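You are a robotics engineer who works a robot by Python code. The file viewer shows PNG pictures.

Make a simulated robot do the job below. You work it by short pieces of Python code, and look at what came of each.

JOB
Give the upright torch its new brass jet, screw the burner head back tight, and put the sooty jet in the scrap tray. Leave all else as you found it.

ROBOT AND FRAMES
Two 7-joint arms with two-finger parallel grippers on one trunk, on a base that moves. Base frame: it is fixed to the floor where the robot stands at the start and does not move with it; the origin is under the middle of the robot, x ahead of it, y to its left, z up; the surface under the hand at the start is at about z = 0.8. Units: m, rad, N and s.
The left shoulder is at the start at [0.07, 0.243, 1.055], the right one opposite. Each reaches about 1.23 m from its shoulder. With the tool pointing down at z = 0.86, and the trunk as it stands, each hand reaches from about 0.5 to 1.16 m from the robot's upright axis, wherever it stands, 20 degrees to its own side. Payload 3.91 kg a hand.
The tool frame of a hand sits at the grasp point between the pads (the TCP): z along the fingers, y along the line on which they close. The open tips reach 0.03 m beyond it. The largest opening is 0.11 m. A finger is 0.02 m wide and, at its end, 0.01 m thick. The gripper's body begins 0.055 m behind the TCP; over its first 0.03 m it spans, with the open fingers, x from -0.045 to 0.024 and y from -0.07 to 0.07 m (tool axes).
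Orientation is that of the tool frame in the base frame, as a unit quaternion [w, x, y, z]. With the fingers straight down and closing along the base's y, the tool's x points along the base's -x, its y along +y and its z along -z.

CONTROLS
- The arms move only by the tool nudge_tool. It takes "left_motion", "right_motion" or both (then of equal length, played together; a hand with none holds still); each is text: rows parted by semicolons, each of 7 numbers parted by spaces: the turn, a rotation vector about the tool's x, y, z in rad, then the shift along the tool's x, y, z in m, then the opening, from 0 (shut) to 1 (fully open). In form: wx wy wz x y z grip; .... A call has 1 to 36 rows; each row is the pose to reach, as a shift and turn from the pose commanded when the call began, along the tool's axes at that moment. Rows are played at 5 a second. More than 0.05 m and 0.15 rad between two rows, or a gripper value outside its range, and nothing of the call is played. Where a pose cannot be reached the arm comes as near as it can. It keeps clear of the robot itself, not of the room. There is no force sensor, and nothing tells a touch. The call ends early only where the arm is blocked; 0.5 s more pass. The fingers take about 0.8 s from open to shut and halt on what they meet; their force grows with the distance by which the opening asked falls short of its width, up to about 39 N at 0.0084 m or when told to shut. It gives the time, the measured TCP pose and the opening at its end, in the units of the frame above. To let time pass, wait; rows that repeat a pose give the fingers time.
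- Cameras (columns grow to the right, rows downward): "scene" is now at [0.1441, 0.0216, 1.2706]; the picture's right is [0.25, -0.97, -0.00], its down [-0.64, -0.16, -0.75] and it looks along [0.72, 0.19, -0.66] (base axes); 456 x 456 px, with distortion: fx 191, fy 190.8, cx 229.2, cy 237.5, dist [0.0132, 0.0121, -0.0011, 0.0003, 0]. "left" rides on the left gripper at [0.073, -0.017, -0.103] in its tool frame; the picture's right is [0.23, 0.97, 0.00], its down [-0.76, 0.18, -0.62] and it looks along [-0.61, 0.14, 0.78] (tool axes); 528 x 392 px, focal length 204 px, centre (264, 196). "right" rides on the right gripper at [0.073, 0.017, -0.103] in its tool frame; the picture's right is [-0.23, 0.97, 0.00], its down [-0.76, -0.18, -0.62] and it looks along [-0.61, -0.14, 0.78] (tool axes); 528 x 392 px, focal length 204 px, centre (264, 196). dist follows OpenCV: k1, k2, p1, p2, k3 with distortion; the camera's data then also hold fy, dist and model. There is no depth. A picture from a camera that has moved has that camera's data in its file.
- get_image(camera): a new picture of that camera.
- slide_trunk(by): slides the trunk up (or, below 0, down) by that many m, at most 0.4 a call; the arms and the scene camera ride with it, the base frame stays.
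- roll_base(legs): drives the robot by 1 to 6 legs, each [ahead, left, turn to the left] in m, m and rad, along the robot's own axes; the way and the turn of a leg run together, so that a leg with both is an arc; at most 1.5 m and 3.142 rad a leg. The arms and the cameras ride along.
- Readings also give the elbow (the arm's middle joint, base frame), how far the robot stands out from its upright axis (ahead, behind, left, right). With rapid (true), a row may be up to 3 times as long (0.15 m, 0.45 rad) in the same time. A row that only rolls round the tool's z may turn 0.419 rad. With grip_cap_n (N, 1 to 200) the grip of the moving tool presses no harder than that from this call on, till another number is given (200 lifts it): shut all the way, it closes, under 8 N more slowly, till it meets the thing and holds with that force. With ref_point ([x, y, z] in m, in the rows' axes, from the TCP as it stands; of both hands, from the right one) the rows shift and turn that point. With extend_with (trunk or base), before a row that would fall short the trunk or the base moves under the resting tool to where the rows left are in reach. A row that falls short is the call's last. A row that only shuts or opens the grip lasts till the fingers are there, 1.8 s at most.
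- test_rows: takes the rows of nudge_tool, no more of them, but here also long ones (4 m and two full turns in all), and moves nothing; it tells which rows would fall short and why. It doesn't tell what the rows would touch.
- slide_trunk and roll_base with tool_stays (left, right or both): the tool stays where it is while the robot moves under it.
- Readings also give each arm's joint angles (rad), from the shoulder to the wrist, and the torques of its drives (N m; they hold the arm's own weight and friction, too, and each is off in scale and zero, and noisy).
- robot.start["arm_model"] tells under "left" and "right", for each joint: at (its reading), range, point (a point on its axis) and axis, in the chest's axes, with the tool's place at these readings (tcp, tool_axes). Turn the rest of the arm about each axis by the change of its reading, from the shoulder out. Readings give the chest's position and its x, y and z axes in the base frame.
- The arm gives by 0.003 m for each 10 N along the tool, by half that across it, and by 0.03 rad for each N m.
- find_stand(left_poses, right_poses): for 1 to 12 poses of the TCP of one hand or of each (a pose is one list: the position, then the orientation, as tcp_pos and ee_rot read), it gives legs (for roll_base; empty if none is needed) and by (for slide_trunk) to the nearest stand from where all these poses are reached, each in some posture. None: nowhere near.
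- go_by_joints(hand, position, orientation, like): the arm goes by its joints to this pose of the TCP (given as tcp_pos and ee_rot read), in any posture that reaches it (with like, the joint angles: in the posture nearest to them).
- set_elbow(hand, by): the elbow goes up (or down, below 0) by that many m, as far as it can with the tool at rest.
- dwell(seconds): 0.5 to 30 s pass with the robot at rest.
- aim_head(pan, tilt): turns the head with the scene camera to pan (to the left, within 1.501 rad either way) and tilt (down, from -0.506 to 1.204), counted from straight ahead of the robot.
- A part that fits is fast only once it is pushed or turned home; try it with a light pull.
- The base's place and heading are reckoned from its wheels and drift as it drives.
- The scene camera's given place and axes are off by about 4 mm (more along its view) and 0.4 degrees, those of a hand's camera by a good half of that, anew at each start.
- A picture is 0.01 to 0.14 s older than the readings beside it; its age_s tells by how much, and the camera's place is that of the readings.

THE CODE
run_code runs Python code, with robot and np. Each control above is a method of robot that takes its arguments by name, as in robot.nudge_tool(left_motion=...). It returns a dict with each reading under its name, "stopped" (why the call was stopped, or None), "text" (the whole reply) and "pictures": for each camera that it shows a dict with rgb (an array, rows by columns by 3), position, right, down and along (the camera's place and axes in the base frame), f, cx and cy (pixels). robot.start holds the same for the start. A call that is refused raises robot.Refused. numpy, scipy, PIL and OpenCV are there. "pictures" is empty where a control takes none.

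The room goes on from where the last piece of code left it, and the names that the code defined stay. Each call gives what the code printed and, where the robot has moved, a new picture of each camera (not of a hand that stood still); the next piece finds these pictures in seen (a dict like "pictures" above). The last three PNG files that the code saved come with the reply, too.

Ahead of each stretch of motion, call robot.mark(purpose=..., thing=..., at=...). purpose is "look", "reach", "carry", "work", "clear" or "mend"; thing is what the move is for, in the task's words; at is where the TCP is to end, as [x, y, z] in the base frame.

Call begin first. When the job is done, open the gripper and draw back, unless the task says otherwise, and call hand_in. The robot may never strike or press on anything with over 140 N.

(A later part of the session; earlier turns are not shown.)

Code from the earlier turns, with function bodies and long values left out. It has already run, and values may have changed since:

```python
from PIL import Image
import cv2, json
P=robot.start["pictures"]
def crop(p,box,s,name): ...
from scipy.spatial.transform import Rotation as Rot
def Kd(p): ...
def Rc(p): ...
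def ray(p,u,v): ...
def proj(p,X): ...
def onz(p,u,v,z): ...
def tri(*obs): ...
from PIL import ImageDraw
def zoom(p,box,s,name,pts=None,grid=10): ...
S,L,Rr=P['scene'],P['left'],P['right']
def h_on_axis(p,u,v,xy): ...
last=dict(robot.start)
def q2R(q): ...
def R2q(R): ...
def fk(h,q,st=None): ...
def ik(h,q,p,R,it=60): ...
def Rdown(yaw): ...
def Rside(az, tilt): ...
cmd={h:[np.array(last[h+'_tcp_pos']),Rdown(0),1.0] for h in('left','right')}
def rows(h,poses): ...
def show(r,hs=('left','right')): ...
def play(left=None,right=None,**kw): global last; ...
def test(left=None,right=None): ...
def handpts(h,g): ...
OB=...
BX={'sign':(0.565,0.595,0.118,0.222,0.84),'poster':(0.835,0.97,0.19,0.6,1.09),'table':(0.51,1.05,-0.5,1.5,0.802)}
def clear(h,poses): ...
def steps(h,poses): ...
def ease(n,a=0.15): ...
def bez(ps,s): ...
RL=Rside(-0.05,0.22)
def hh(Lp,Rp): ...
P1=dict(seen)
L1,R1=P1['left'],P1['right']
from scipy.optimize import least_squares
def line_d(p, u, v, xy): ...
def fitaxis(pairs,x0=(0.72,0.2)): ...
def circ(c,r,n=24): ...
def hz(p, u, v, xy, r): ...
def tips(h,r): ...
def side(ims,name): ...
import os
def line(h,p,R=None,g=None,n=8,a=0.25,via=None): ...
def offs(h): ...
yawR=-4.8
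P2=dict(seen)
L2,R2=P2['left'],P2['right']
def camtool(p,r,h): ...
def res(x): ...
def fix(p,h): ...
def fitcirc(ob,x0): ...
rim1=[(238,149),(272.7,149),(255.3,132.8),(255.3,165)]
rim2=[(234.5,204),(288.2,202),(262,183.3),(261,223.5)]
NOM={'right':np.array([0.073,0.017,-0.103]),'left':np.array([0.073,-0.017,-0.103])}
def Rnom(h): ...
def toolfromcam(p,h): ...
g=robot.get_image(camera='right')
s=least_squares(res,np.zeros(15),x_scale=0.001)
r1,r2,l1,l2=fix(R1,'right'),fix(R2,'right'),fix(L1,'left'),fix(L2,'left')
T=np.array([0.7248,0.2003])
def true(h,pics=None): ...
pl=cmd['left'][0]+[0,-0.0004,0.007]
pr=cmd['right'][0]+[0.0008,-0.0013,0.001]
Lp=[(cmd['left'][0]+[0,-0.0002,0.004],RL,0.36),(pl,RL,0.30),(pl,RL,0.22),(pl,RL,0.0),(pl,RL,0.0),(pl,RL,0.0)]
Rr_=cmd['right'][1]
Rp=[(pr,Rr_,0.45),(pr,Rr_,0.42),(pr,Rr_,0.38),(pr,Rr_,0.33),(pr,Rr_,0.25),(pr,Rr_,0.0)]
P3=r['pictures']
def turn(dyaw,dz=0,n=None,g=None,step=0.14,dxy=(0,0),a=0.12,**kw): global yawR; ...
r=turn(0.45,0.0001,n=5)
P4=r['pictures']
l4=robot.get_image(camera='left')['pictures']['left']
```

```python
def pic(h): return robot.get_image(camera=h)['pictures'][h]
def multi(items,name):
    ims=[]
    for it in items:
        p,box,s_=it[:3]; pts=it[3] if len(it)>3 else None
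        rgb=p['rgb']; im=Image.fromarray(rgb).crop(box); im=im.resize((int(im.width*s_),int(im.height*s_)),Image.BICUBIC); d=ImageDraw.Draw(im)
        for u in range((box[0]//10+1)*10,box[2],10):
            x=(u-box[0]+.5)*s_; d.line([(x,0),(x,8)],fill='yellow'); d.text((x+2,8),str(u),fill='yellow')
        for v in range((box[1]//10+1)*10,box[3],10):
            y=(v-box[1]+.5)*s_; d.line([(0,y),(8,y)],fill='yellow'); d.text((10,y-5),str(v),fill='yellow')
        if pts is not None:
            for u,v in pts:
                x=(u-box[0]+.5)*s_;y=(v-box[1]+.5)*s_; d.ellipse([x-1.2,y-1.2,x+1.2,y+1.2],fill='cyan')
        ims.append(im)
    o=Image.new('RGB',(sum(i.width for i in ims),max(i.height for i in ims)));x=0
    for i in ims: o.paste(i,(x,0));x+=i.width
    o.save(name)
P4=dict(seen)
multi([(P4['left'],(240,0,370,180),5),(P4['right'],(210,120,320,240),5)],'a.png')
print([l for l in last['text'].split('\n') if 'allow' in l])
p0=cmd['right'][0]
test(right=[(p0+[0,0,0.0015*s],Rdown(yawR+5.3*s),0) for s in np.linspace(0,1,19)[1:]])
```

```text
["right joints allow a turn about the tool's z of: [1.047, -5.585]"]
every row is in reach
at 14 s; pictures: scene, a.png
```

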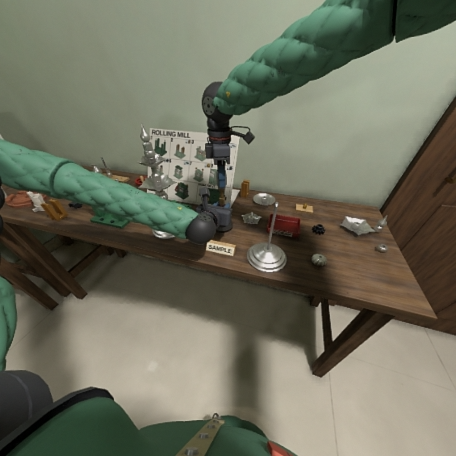

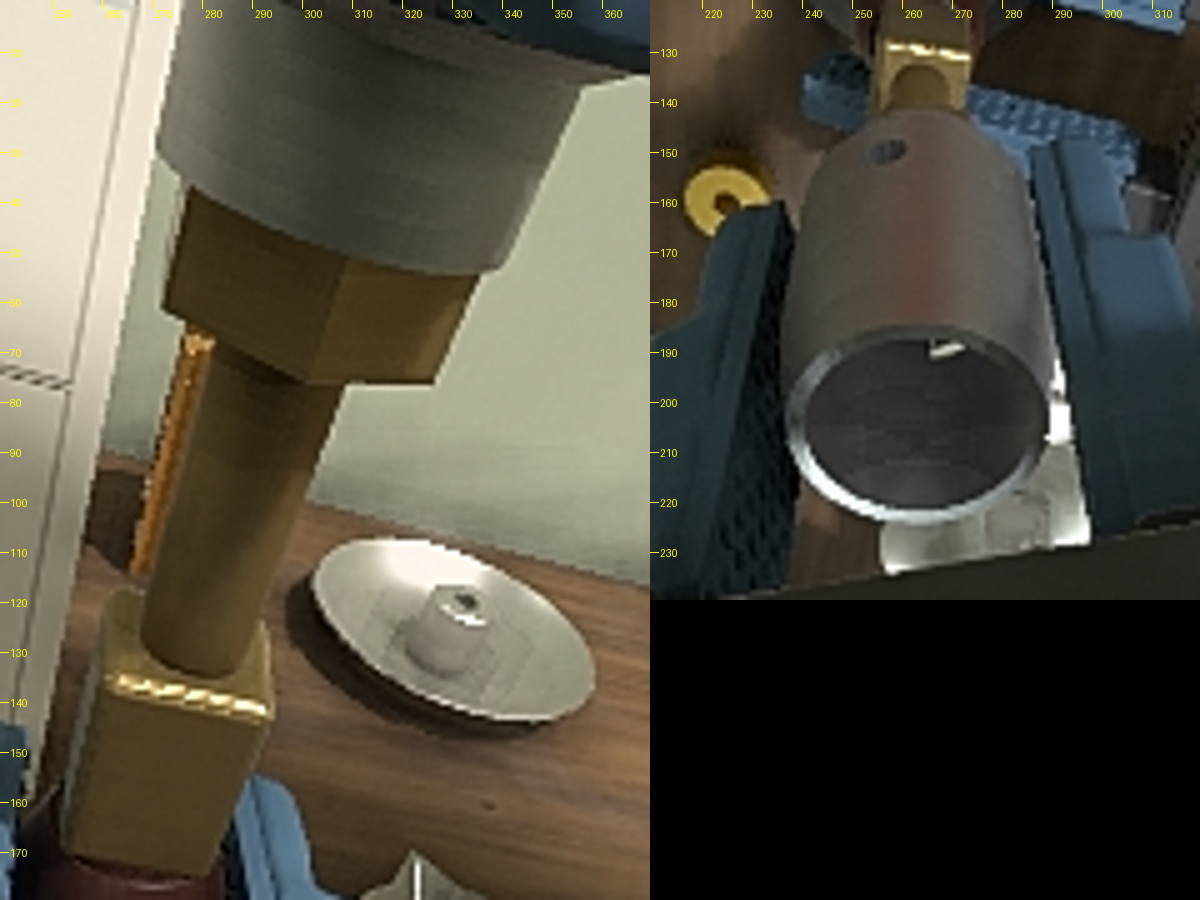

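```python
r=turn(2.7,0.001); show(r)
l5,r5=pic('left'),pic('right')
multi([(P4['left'],(250,0,370,150),5),(l5,(250,0,370,150),5)],'a.png')
```

```text
clock 19.0 stopped None
left tcp_pos=[0.7171, 0.2014, 0.8943] ee_rot=[0.014, 0.782, -0.019, 0.623] gripper_width=0.027 joint angles=[1.861, 0.923, -2.175, 2.36, -0.016, -1.299, -1.232] joint torques=[49.26, -7.14, 17.68, -1.39, -0.46, -1.94, -0.24] elbow=[0.413, 0.6556, 1.1342]
   err pos mm [-0.6 -0.8  1. ] rot [0.002 0.005 0.003]
right tcp_pos=[0.7242, 0.1991, 1.0114] ee_rot=[0.0, 0.735, 0.678, 0.001] gripper_width=0.0339 joint angles=[1.953, 0.145, -1.749, 1.56, -1.199, 1.454, -0.131] joint torques=[48.3, -1.69, 21.56, -6.39, 0.27, 0.59, 0.28] elbow=[0.5727, -0.2814, 1.2466]
   err pos mm [-1.6 -1.5  0.5] rot [ 0.001 -0.001 -0.001]
at 19 s; pictures: scene, right, a.png
```

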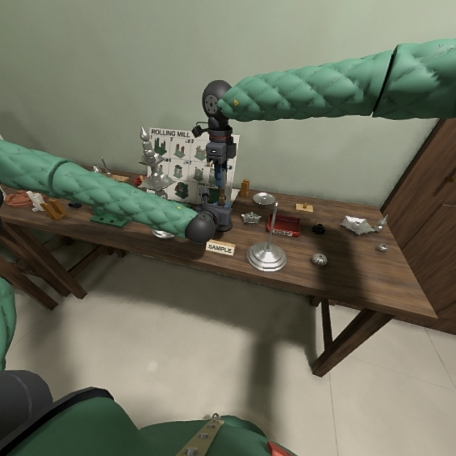

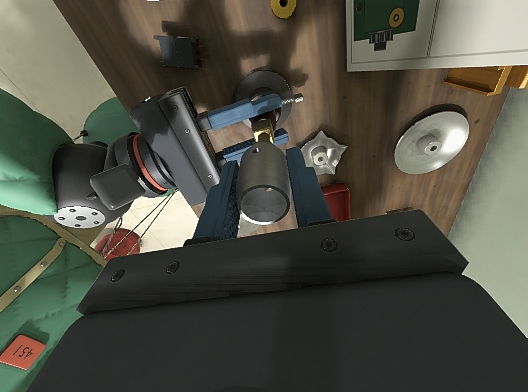

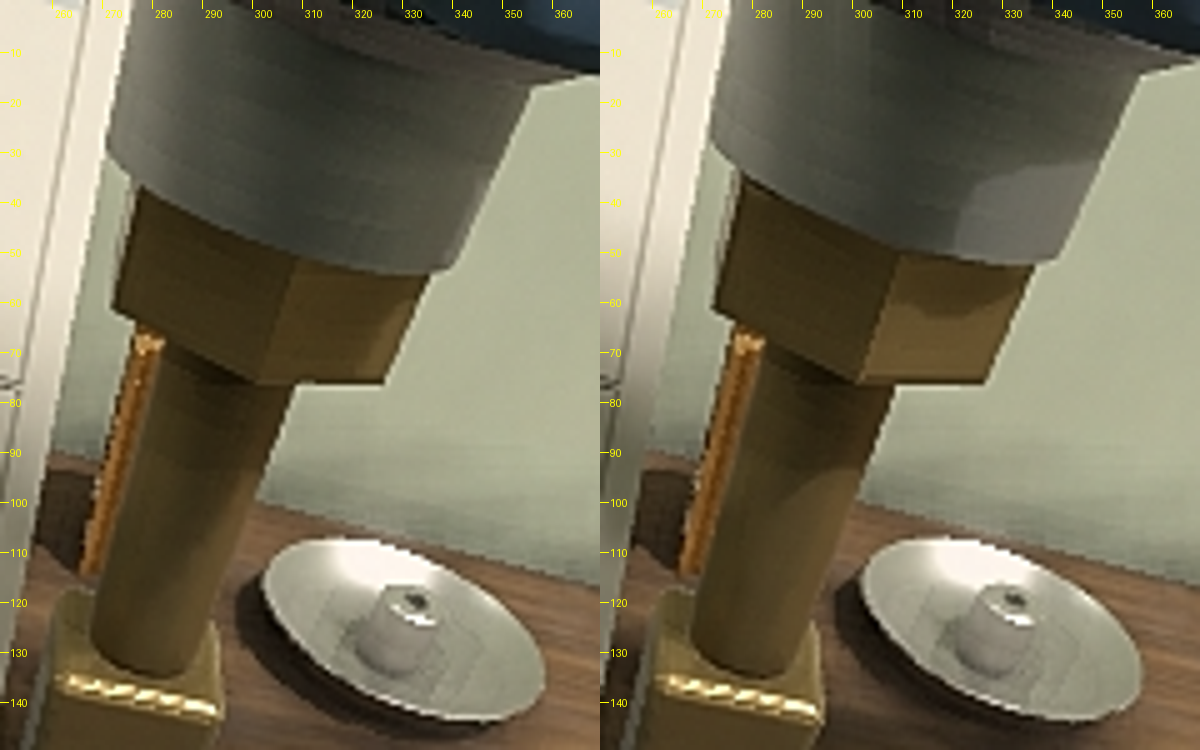

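```python
r=turn(2.7,0.0018); show(r)
print([l for l in last['text'].split('\n') if 'allow' in l])
l6,r6=pic('left'),pic('right')
multi([(l5,(250,0,370,150),5),(l6,(250,0,370,150),5)],'a.png')
```

```text
clock 23.7 stopped None
left tcp_pos=[0.7171, 0.2014, 0.8943] ee_rot=[0.015, 0.782, -0.019, 0.623] gripper_width=0.027 joint angles=[1.861, 0.925, -2.175, 2.36, -0.016, -1.299, -1.232] joint torques=[49.77, -5.29, 17.28, -0.85, -1.19, -0.5, -0.17] elbow=[0.413, 0.6556, 1.1342]
   err pos mm [-0.6 -0.8  1. ] rot [0.    0.005 0.002]
right tcp_pos=[0.7237, 0.1998, 1.0121] ee_rot=[0.0, -0.501, 0.866, 0.0] gripper_width=0.0339 joint angles=[1.787, 0.155, -1.543, 1.557, -1.367, 1.63, -2.78] joint torques=[50.77, -4.14, 24.56, -3.09, 0.43, 0.51, 0.16] elbow=[0.598, -0.2901, 1.1703]
   err pos mm [-2.1 -0.8 -0.6] rot [ 0.     0.    -0.001]
["right joints allow a turn about the tool's z of: [6.283, -0.175]"]
at 24 s; pictures: scene, right, a.png
```

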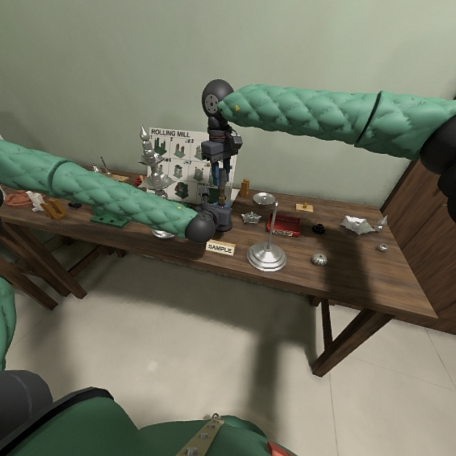

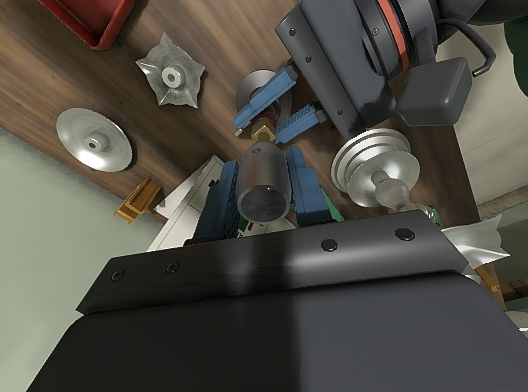

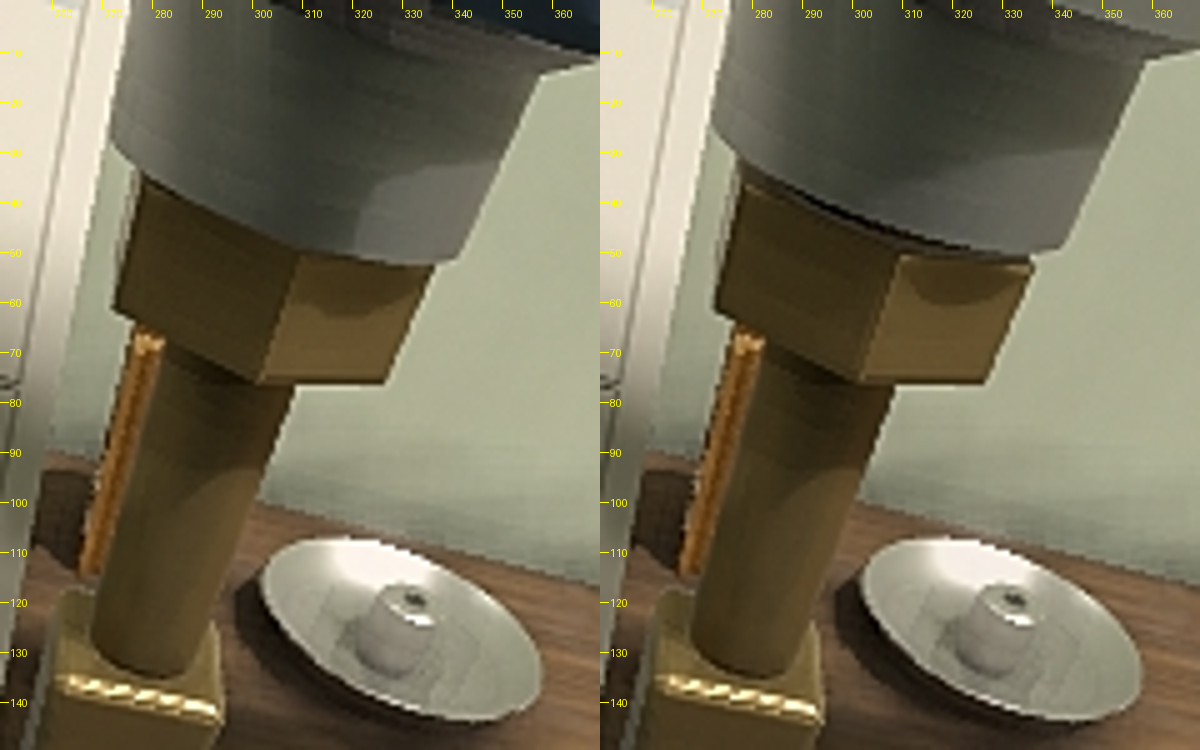

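```python
def regrip(dyaw,dz=0,gopen=0.43,gclose=0.0,dxy=(0,0)):
    global yawR
    p0=cmd['right'][0]; p1=p0+np.array([dxy[0],dxy[1],dz]); R0=Rdown(yawR)
    n=int(np.ceil(abs(dyaw)/0.40*1.12))
    ps=[(p1,R0,gopen)]+[(p1,Rdown(yawR+dyaw*s),gopen) for s in ease(n,0.12)]+[(p1,Rdown(yawR+dyaw),gclose)]
    r=play(right=ps); yawR+=dyaw; return r
robot.mark(purpose='work',thing='burner head (unscrew)',at=[0.725,0.2,1.013])
r=regrip(-5.8,dz=-0.001); show(r,['right'])
l7,r7=pic('left'),pic('right')
r=turn(2.9,0.002); show(r,['right'])
l8,r8=pic('left'),pic('right')
multi([(l7,(250,0,370,150),5),(l8,(250,0,370,150),5)],'a.png')
```

```text
clock 28.6 stopped None
right tcp_pos=[0.7245, 0.199, 1.0139] ee_rot=[0.0, -0.692, 0.722, 0.0] gripper_width=0.0341 joint angles=[2.283, 0.009, -2.169, 1.555, -0.768, 1.138, 2.749] joint torques=[41.2, 2.52, 16.28, -10.74, 0.08, -1.01, 0.31] elbow=[0.4944, -0.2159, 1.3932]
   err pos mm [-1.3 -1.6  2.2] rot [ 0.    -0.    -0.005]
clock 33.7 stopped None
right tcp_pos=[0.724, 0.2004, 1.015] ee_rot=[0.001, 0.799, 0.601, 0.0] gripper_width=0.0341 joint angles=[1.967, 0.14, -1.761, 1.553, -1.183, 1.45, 0.065] joint torques=[47.22, -0.13, 20.81, -8.61, 0.38, 0.84, 0.29] elbow=[0.5714, -0.2797, 1.2554]
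   err pos mm [-1.8 -0.2  1.3] rot [-0.002 -0.001 -0.002]
at 34 s; pictures: scene, right, a.png
```

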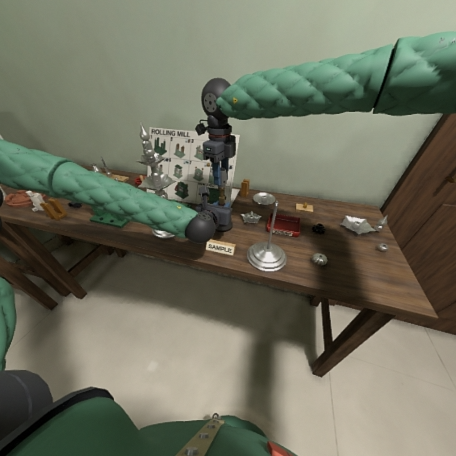

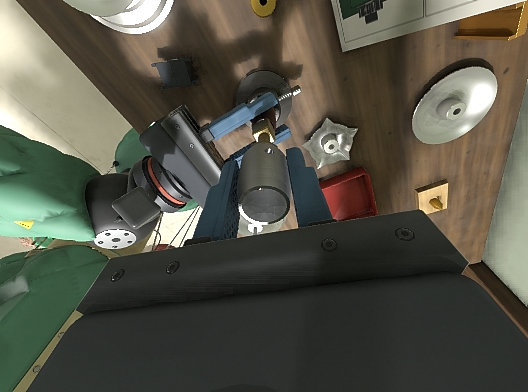

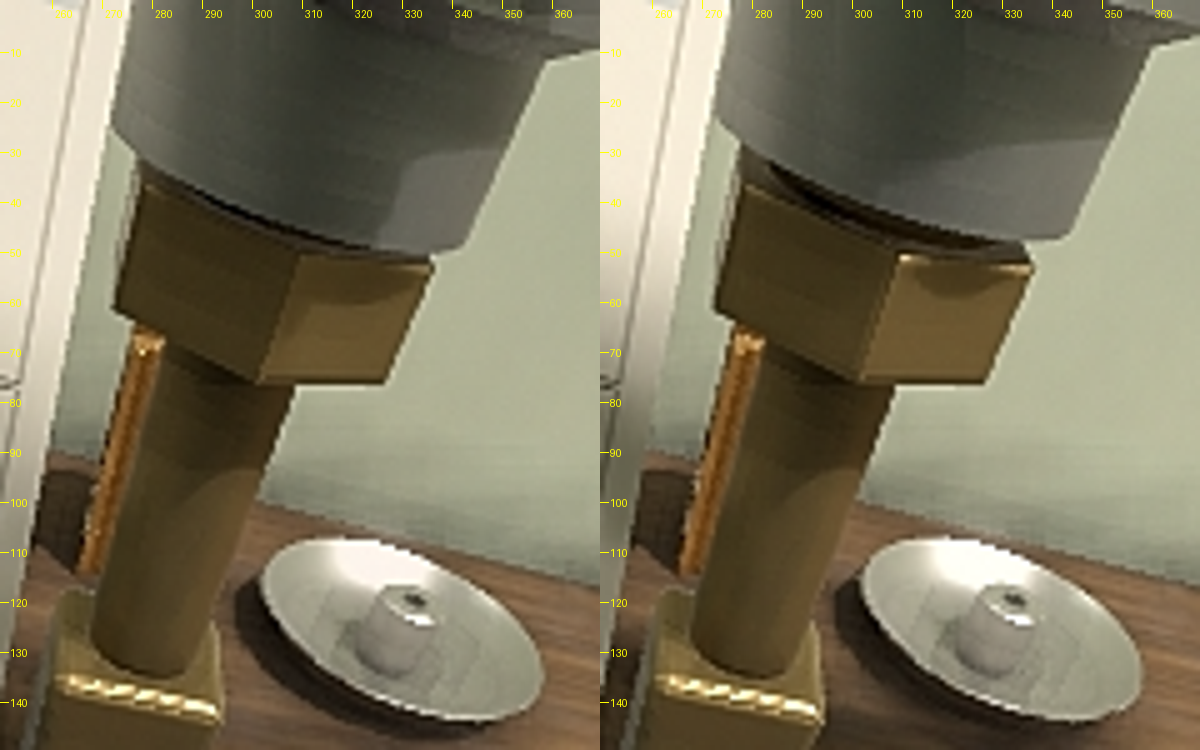

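```python
r=turn(2.9,0.0015); show(r,['right'])
l9,r9=pic('left'),pic('right')
multi([(l8,(250,0,370,150),5),(l9,(250,0,370,150),5)],'a.png')
```

```text
clock 38.8 stopped None
right tcp_pos=[0.7239, 0.1991, 1.0152] ee_rot=[-0.001, -0.5, 0.866, 0.0] gripper_width=0.0341 joint angles=[1.784, 0.157, -1.532, 1.557, -1.37, 1.639, -2.78] joint torques=[52.18, -5.32, 24.86, -4.32, -0.36, -0.33, -0.02] elbow=[0.5984, -0.291, 1.1676]
   err pos mm [-1.9 -1.5  0. ] rot [-0.001  0.002 -0.003]
at 39 s; pictures: scene, right, a.png
```

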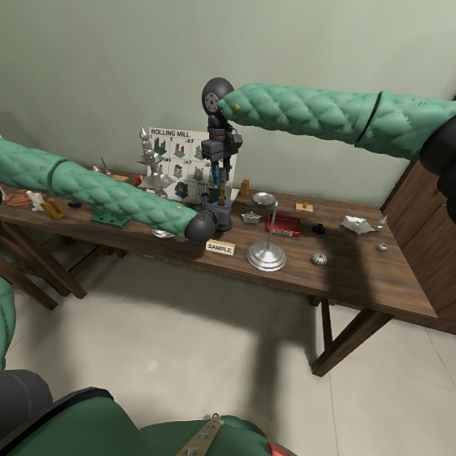

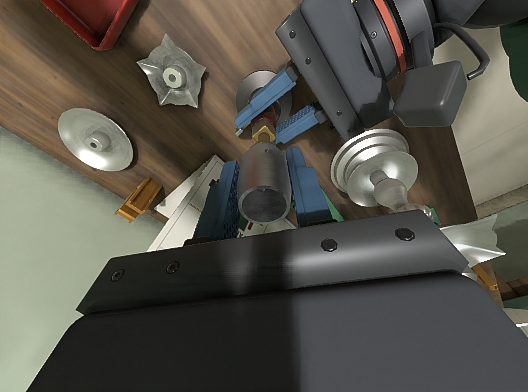

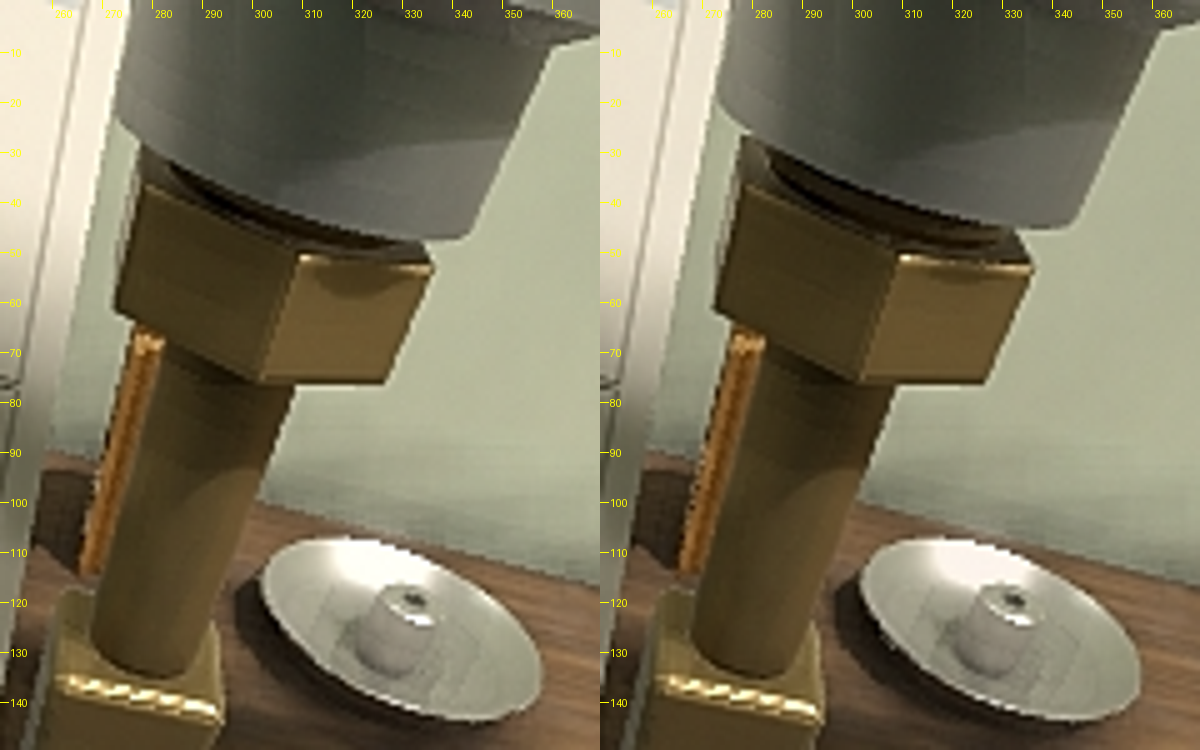

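```python
r=regrip(-5.8,dz=-0.0022); show(r,['right'])
l10,r10=pic('left'),pic('right')
r=turn(2.9,0.0022); show(r,['right'])
l11,r11=pic('left'),pic('right')
multi([(l10,(250,0,370,150),5),(l11,(250,0,370,150),5)],'a.png')
```

```text
clock 43.6 stopped None
right tcp_pos=[0.7248, 0.1997, 1.0144] ee_rot=[-0.002, -0.694, 0.72, 0.001] gripper_width=0.0346 joint angles=[2.272, 0.016, -2.154, 1.555, -0.784, 1.152, 2.756] joint torques=[46.21, 3.74, 16.62, -10.61, 0.3, 0.14, 0.03] elbow=[0.4959, -0.218, 1.3898]
   err pos mm [-1.  -0.9  1.4] rot [-0.001  0.004  0.001]
clock 48.7 stopped None
right tcp_pos=[0.7252, 0.2006, 1.0151] ee_rot=[0.0, 0.801, 0.599, 0.002] gripper_width=0.0346 joint angles=[1.963, 0.143, -1.752, 1.557, -1.192, 1.456, 0.073] joint torques=[50.62, 1.85, 23.35, -6.61, 0.23, 1.26, 0.11] elbow=[0.5723, -0.2844, 1.2554]
   err pos mm [-0.6 -0.  -0.1] rot [ 0.002 -0.003 -0.007]
at 49 s; pictures: scene, right, a.png
```

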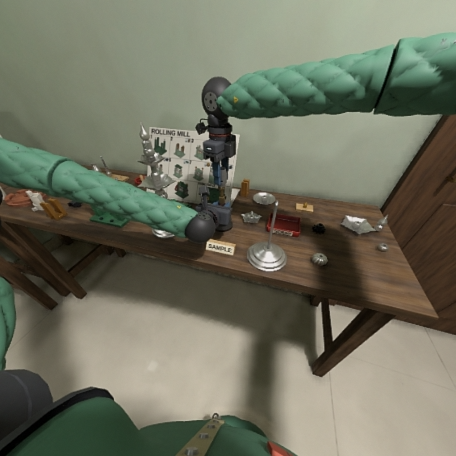

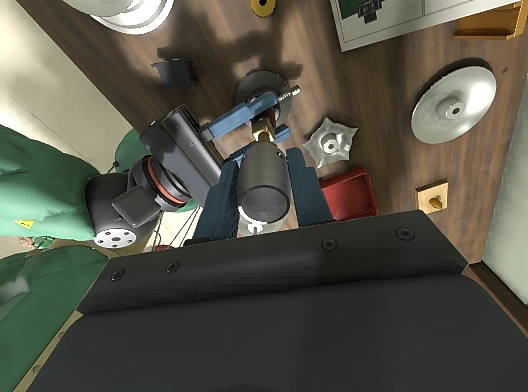

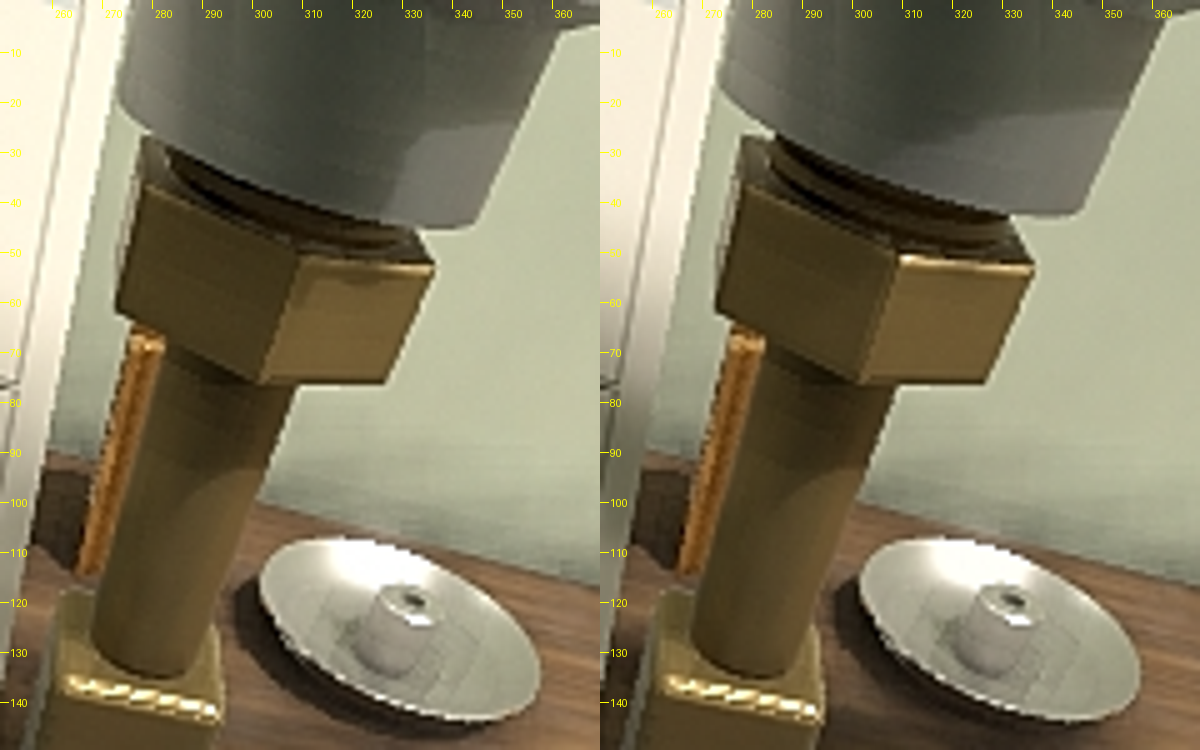

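```python
r=turn(2.9,0.0015); show(r,['right'])
l12,r12=pic('left'),pic('right')
multi([(l11,(250,0,370,150),5),(l12,(250,0,370,150),5)],'a.png')
```

```text
clock 53.8 stopped None
right tcp_pos=[0.724, 0.1986, 1.0162] ee_rot=[-0.001, -0.501, 0.866, 0.001] gripper_width=0.0346 joint angles=[1.778, 0.155, -1.529, 1.555, -1.374, 1.642, -2.782] joint torques=[53.05, -1.09, 27.32, -5.45, -0.33, 0.04, 0.22] elbow=[0.5976, -0.2918, 1.1703]
   err pos mm [-1.8 -2.  -0.5] rot [ 0.001  0.003 -0.001]
at 54 s; pictures: scene, right, a.png
```

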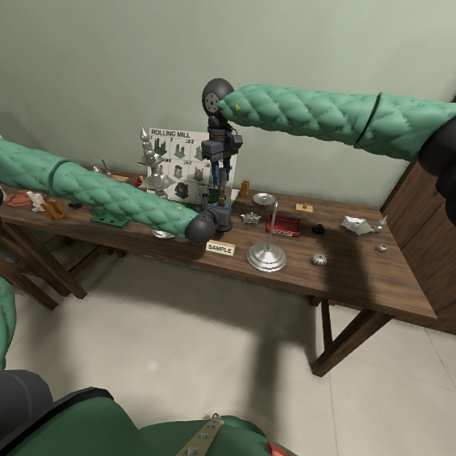

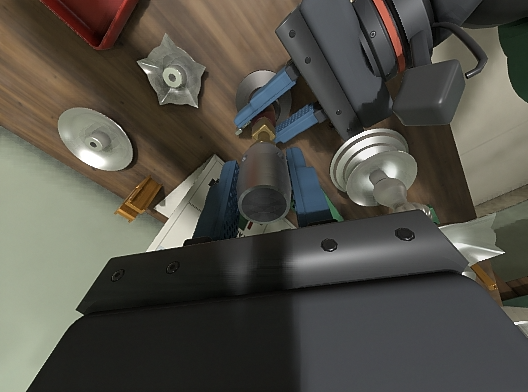

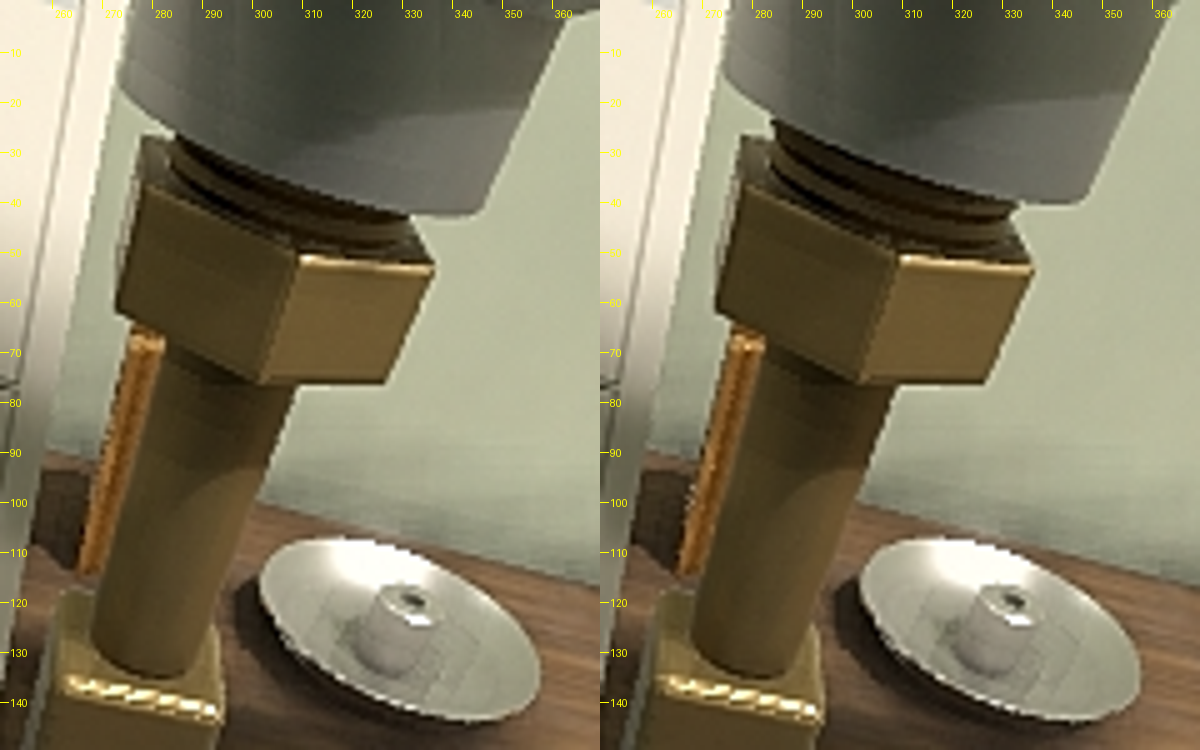

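```python
r=regrip(-5.8,dz=-0.0024); show(r,['right'])
l13,r13=pic('left'),pic('right')
r=turn(2.9,0.003); show(r,['right'])
l14,r14=pic('left'),pic('right')
multi([(l13,(250,0,370,150),5),(l14,(250,0,370,150),5)],'a.png')
```

```text
clock 58.9 stopped None
right tcp_pos=[0.7242, 0.1983, 1.0162] ee_rot=[-0.002, -0.694, 0.72, 0.0] gripper_width=0.0341 joint angles=[2.262, 0.023, -2.136, 1.552, -0.805, 1.168, 2.766] joint torques=[44.46, 4.79, 15.6, -13.89, -0.19, -0.66, -0.08] elbow=[0.501, -0.2234, 1.3846]
   err pos mm [-1.6 -2.3  1.9] rot [-0.003  0.003  0.001]
clock 64.0 stopped None
right tcp_pos=[0.7247, 0.1993, 1.0169] ee_rot=[0.0, 0.799, 0.601, 0.002] gripper_width=0.0341 joint angles=[1.957, 0.145, -1.742, 1.555, -1.196, 1.464, 0.07] joint torques=[48.31, -4.19, 20.92, -7.3, 0.37, 0.58, 0.27] elbow=[0.5741, -0.2824, 1.25]
   err pos mm [-1.1 -1.3 -0.4] rot [ 0.002 -0.003 -0.002]
at 64 s; pictures: scene, right, a.png
```

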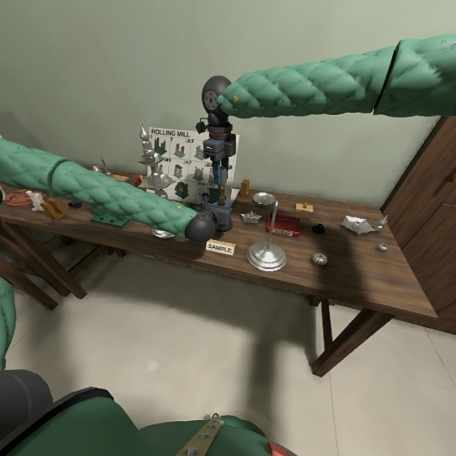

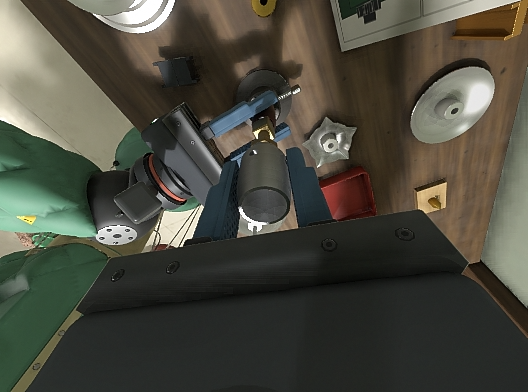

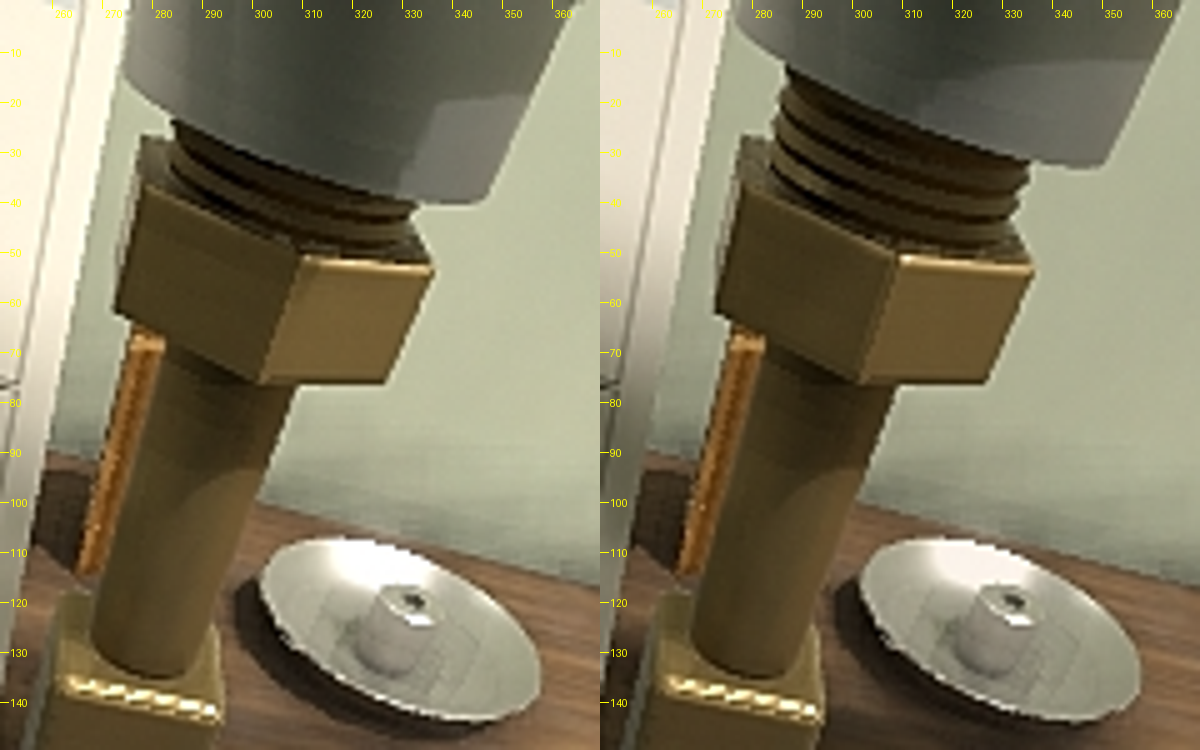

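```python
free_cmd=cmd['right'][0].copy(); free_yaw=yawR; print(free_cmd,free_yaw)
robot.mark(purpose='carry',thing='burner head',at=[0.725,0.2,1.07])
r=play(right=line('right',free_cmd+[0,0,0.052],n=9,a=0.4)); show(r)
l15,r15=pic('left'),pic('right')
multi([(l15,(250,0,370,150),5),(r15,(220,90,310,240),6)],'a.png')
```

```text
[0.7258 0.2006 1.0173] -1.8499999999999992
clock 66.0 stopped None
left tcp_pos=[0.7173, 0.2014, 0.8943] ee_rot=[0.016, 0.781, -0.021, 0.624] gripper_width=0.0271 joint angles=[1.869, 0.922, -2.183, 2.358, -0.016, -1.295, -1.227] joint torques=[49.47, -4.96, 17.11, -1.34, -1.62, 1.14, -0.16] elbow=[0.4137, 0.6528, 1.1369]
   err pos mm [-0.4 -0.8  1. ] rot [ 0.001  0.003 -0.003]
right tcp_pos=[0.7246, 0.1995, 1.0715] ee_rot=[-0.001, 0.798, 0.603, 0.0] gripper_width=0.0341 joint angles=[1.997, 0.141, -1.7, 1.515, -1.154, 1.529, 0.044] joint torques=[46.98, -2.38, 21.2, -7.79, 0.21, -0.35, 0.01] elbow=[0.5637, -0.2852, 1.2686]
   err pos mm [-1.2 -1.1  2.2] rot [0.002 0.001 0.003]
at 66 s; pictures: scene, right, a.png
```

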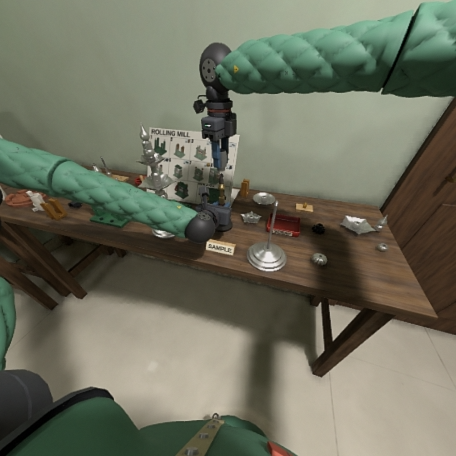

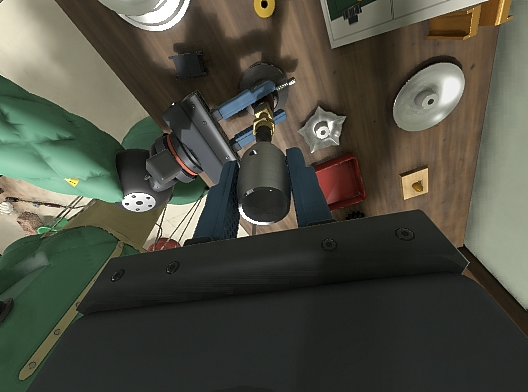

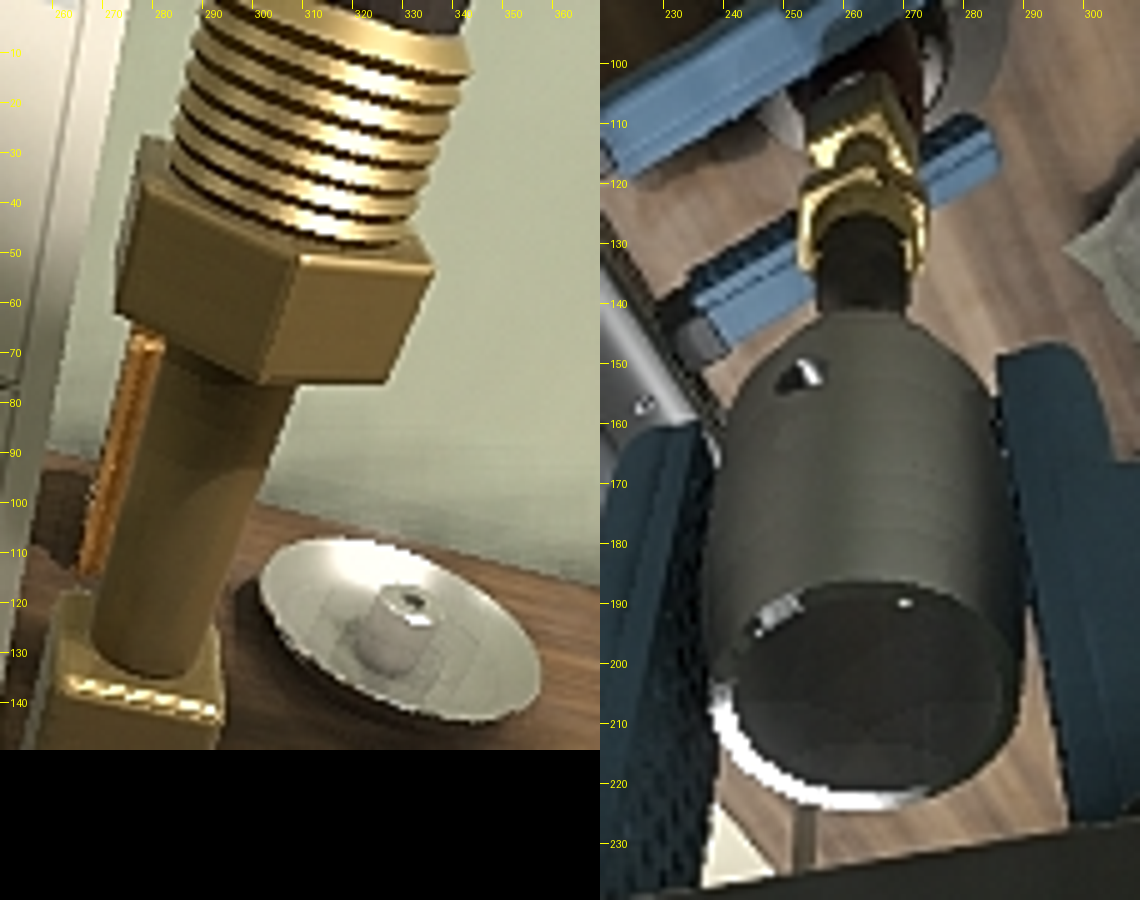

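```python
s15=pic('scene')
multi([(s15,(200,140,245,215),8),(r15,(390,160,440,210),8),(r14,(405,170,460,225),8)],'a.png')
multi([(L2,(395,125,465,180),9),(L1,(370,120,430,170),9)],'b.png')
# top-down mosaic of the bench at z=0.803 from the right start picture and r15
def ortho(p,x0,x1,y0,y1,z,res=0.0006):
    xs=np.arange(x1,x0,-res); ys=np.arange(y1,y0,-res); X,Y=np.meshgrid(xs,ys,indexing='ij')
    uv=proj(p,np.c_[X.ravel(),Y.ravel(),np.full(X.size,z)]).reshape(*X.shape,2).astype(np.float32)
    im=Image.fromarray(cv2.remap(p['rgb'],uv[...,0],uv[...,1],cv2.INTER_CUBIC)); d=ImageDraw.Draw(im)
    for x in np.arange(np.ceil(x0*20)/20,x1,0.05): d.text((2,(x1-x)/res-5),'%.2f-'%x,fill='yellow')
    for y in np.arange(np.ceil(y0*20)/20,y1,0.05): d.text(((y1-y)/res,2),'|%.2f'%y,fill='yellow')
    return im
ortho(fix(Rr,'right'),0.7,1.05,-0.3,0.25,0.803).save('c.png')
```

```text
at 66 s; pictures: a.png, b.png, c.png
```

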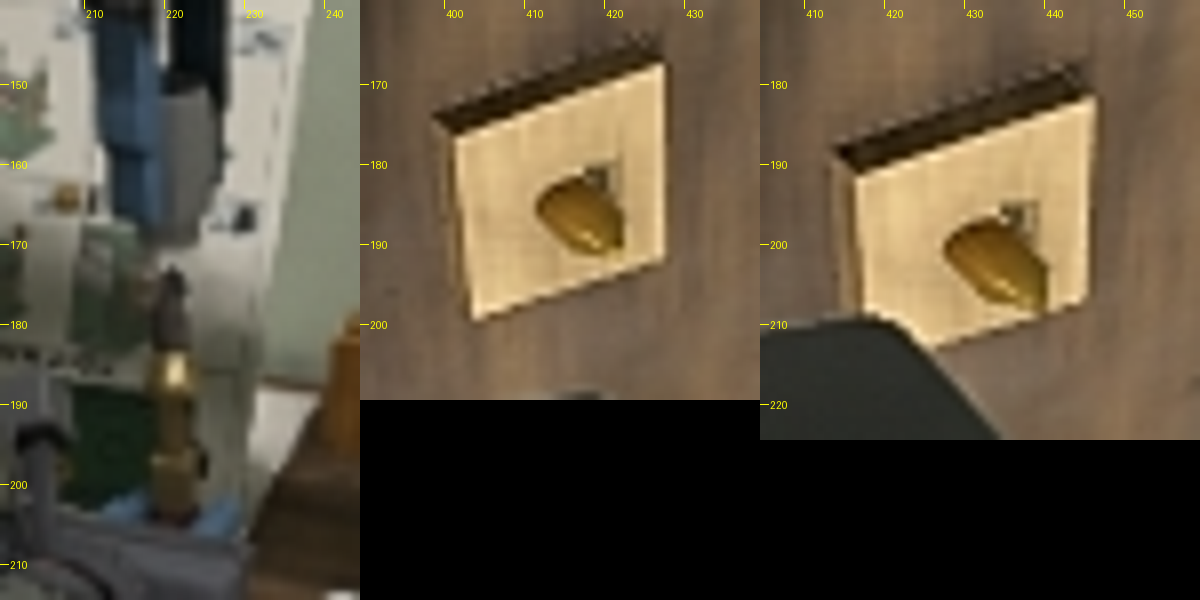

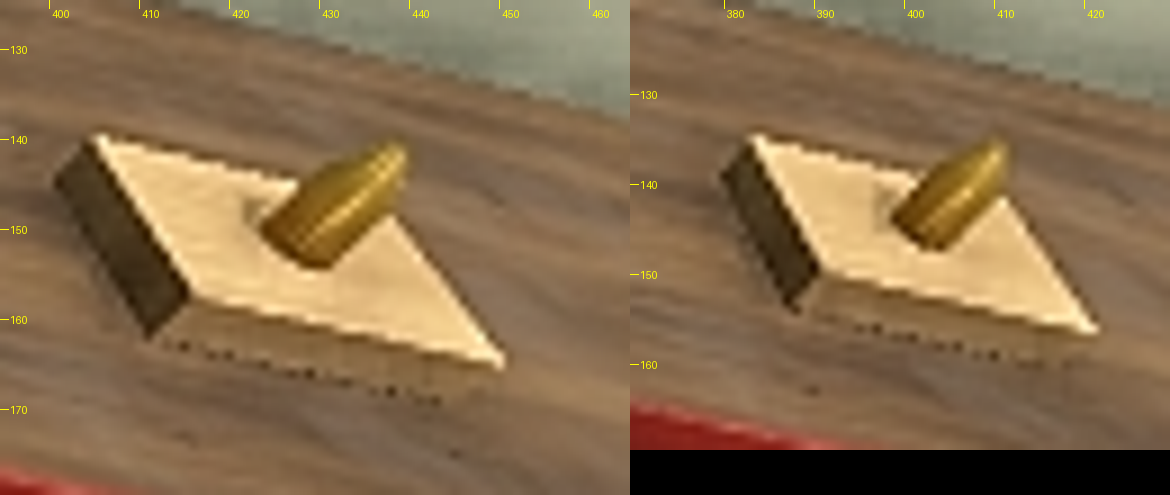

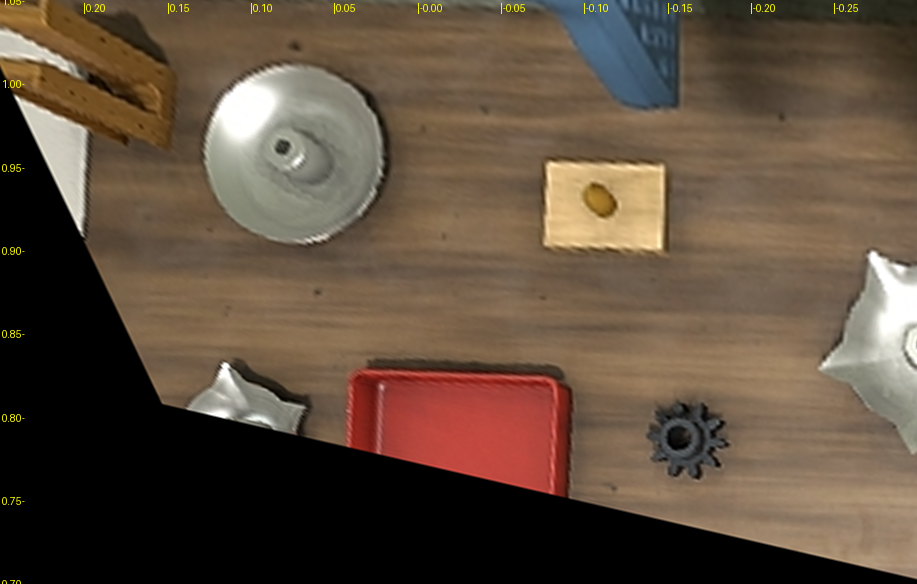

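```python
r0=fix(Rr,'right'); f15=fix(r15,'right'); f14=fix(r14,'right')
print('near-left top',tri((r0,379.3,92.5),(l1,390.5,149.5),(l2,415.5,157.3),(f15,401.3,176.7),(f14,416.3,191.8)))
print('far-left top',tri((r0,376.3,116),(l1,383,134.5),(l2,405,139.5),(f15,427.5,167.3),(f14,446.5,181.3)))
print('near-right top',tri((r0,345,99),(l1,421.5,156.3),(l2,450.7,165),(f15,403.3,199.7)))
print('far-right top',tri((r0,344.5,122.3),(f15,427.7,192),(f14,445.3,207)))
print('near-left bottom',tri((l1,387.7,154.2),(l2,411,162.3),(f15,398.5,174),(f14,413.3,188)))
print('jet base',tri((r0,361.5,108.3),(l1,401.9,144),(l2,428,150.3),(f15,415.3,185.3),(f14,431.7,201)))
print('jet tip',tri((l1,410.3,135.8),(l2,438.5,141),(f15,421,190),(f14,439.3,207)))
print('old jet tip',h_on_axis(s15,221,173,T),'head bottom',h_on_axis(s15,220,169,T),'thread top',h_on_axis(s15,221,183.3,T))
f=fix(l15,'left'); print('thread top',hz(f,318,5,T,0.009),'hex top',hz(f,309,51,T,0.012), 'head bottom when free',hz(fix(l14,'left'),318,26,T,0.013),'tight',hz(fix(P4['left'],'left'),309,50.5,T,0.013))
print(hz(l1,387.7,154.2,np.array([0.9015,-0.0795]),0.0),hz(l1,390.5,149.5,np.array([0.9015,-0.0795]),0.0))
```

```text
near-left top (array([ 0.9009, -0.08  ,  0.8124]), [0.001, 0.0011, 0.0005, 0.0009, 0.0011])
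far-left top (array([ 0.9499, -0.0814,  0.8131]), [0.0011, 0.0019, 0.0008, 0.001, 0.002])
near-right top (array([ 0.8978, -0.1501,  0.8133]), [0.0015, 0.0013, 0.0008, 0.0008])
far-right top (array([ 0.9479, -0.1509,  0.8121]), [0.0004, 0.0011, 0.0009])
near-left bottom (array([ 0.9014, -0.0814,  0.8008]), [0.0022, 0.0002, 0.0005, 0.0019])
jet base (array([ 0.924 , -0.1153,  0.8158]), [0.0012, 0.0011, 0.0009, 0.0003, 0.0012])
jet tip (array([ 0.9236, -0.1135,  0.8368]), [0.0023, 0.0009, 0.0017, 0.0017])
old jet tip [0.7243 0.2018 1.011 ] head bottom [0.7235 0.2045 1.0242] thread top [0.724  0.2028 0.9752]
thread top 0.9795 hex top 0.9688 head bottom when free 0.9756 tight 0.9686
0.8029 0.8136
at 66 s; pictures: none, as the robot has not moved
```

```python
OB['torch']=(0.7248,0.2,0.012,1.012); OB['dish']=(0.95,0.07,0.055,0.835); OB['star']=(0.775,0.099,0.04,0.835); OB['newjet']=(0.924,-0.1155,0.009,0.842)
BX['tray']=(0.718,0.826,-0.093,0.03,0.826)
H=np.array([0.872,-0.012])
Rp=line('right',np.array([*H,0.850]),n=17,a=0.3,via=[[0.76,0.13,1.085],[H[0],H[1],1.07],[H[0],H[1],0.93]])
print(steps('right',Rp),clear('right',Rp)); test(right=Rp)
robot.mark(purpose='carry',thing='burner head',at=[*H,0.843])
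r=play(right=Rp); show(r,['right'])
r16,l16=pic('right'),pic('left'); print(true('right')[0])
multi([(r16,(200,90,330,240),5),(l16,(330,100,450,220),5)],'a.png')
```

```text
(np.float64(0.0331), 0) {'lampbase': (0.225, 0), 'lampmid': (0.14, 0), 'lampup': (0.127, 0), 'lamptop': (0.122, 0), 'rod': (0.163, 6), 'rodbase': (0.15, 16), 'torch': (0.028, 0), 'dish': (0.045, 16), 'star': (0.079, 16), 'newjet': (0.071, 16), 'sign': (0.234, 0), 'poster': (0.046, 2), 'table': (0.018, 16), 'tray': (0.034, 16)}
every row is in reach
clock 70.5 stopped None
right tcp_pos=[0.8701, -0.0132, 0.8519] ee_rot=[-0.001, 0.798, 0.603, 0.0] gripper_width=0.0341 joint angles=[1.761, 0.393, -1.862, 1.468, -1.375, 1.37, -0.265] joint torques=[51.45, -6.82, 21.77, -4.6, 0.13, -0.21, -0.11] elbow=[0.5736, -0.4159, 1.1416]
   err pos mm [-1.9 -1.2  1.9] rot [0.002 0.001 0.003]
[ 0.87116918 -0.01377824  0.85404715]
at 71 s; pictures: scene, right, a.png
```

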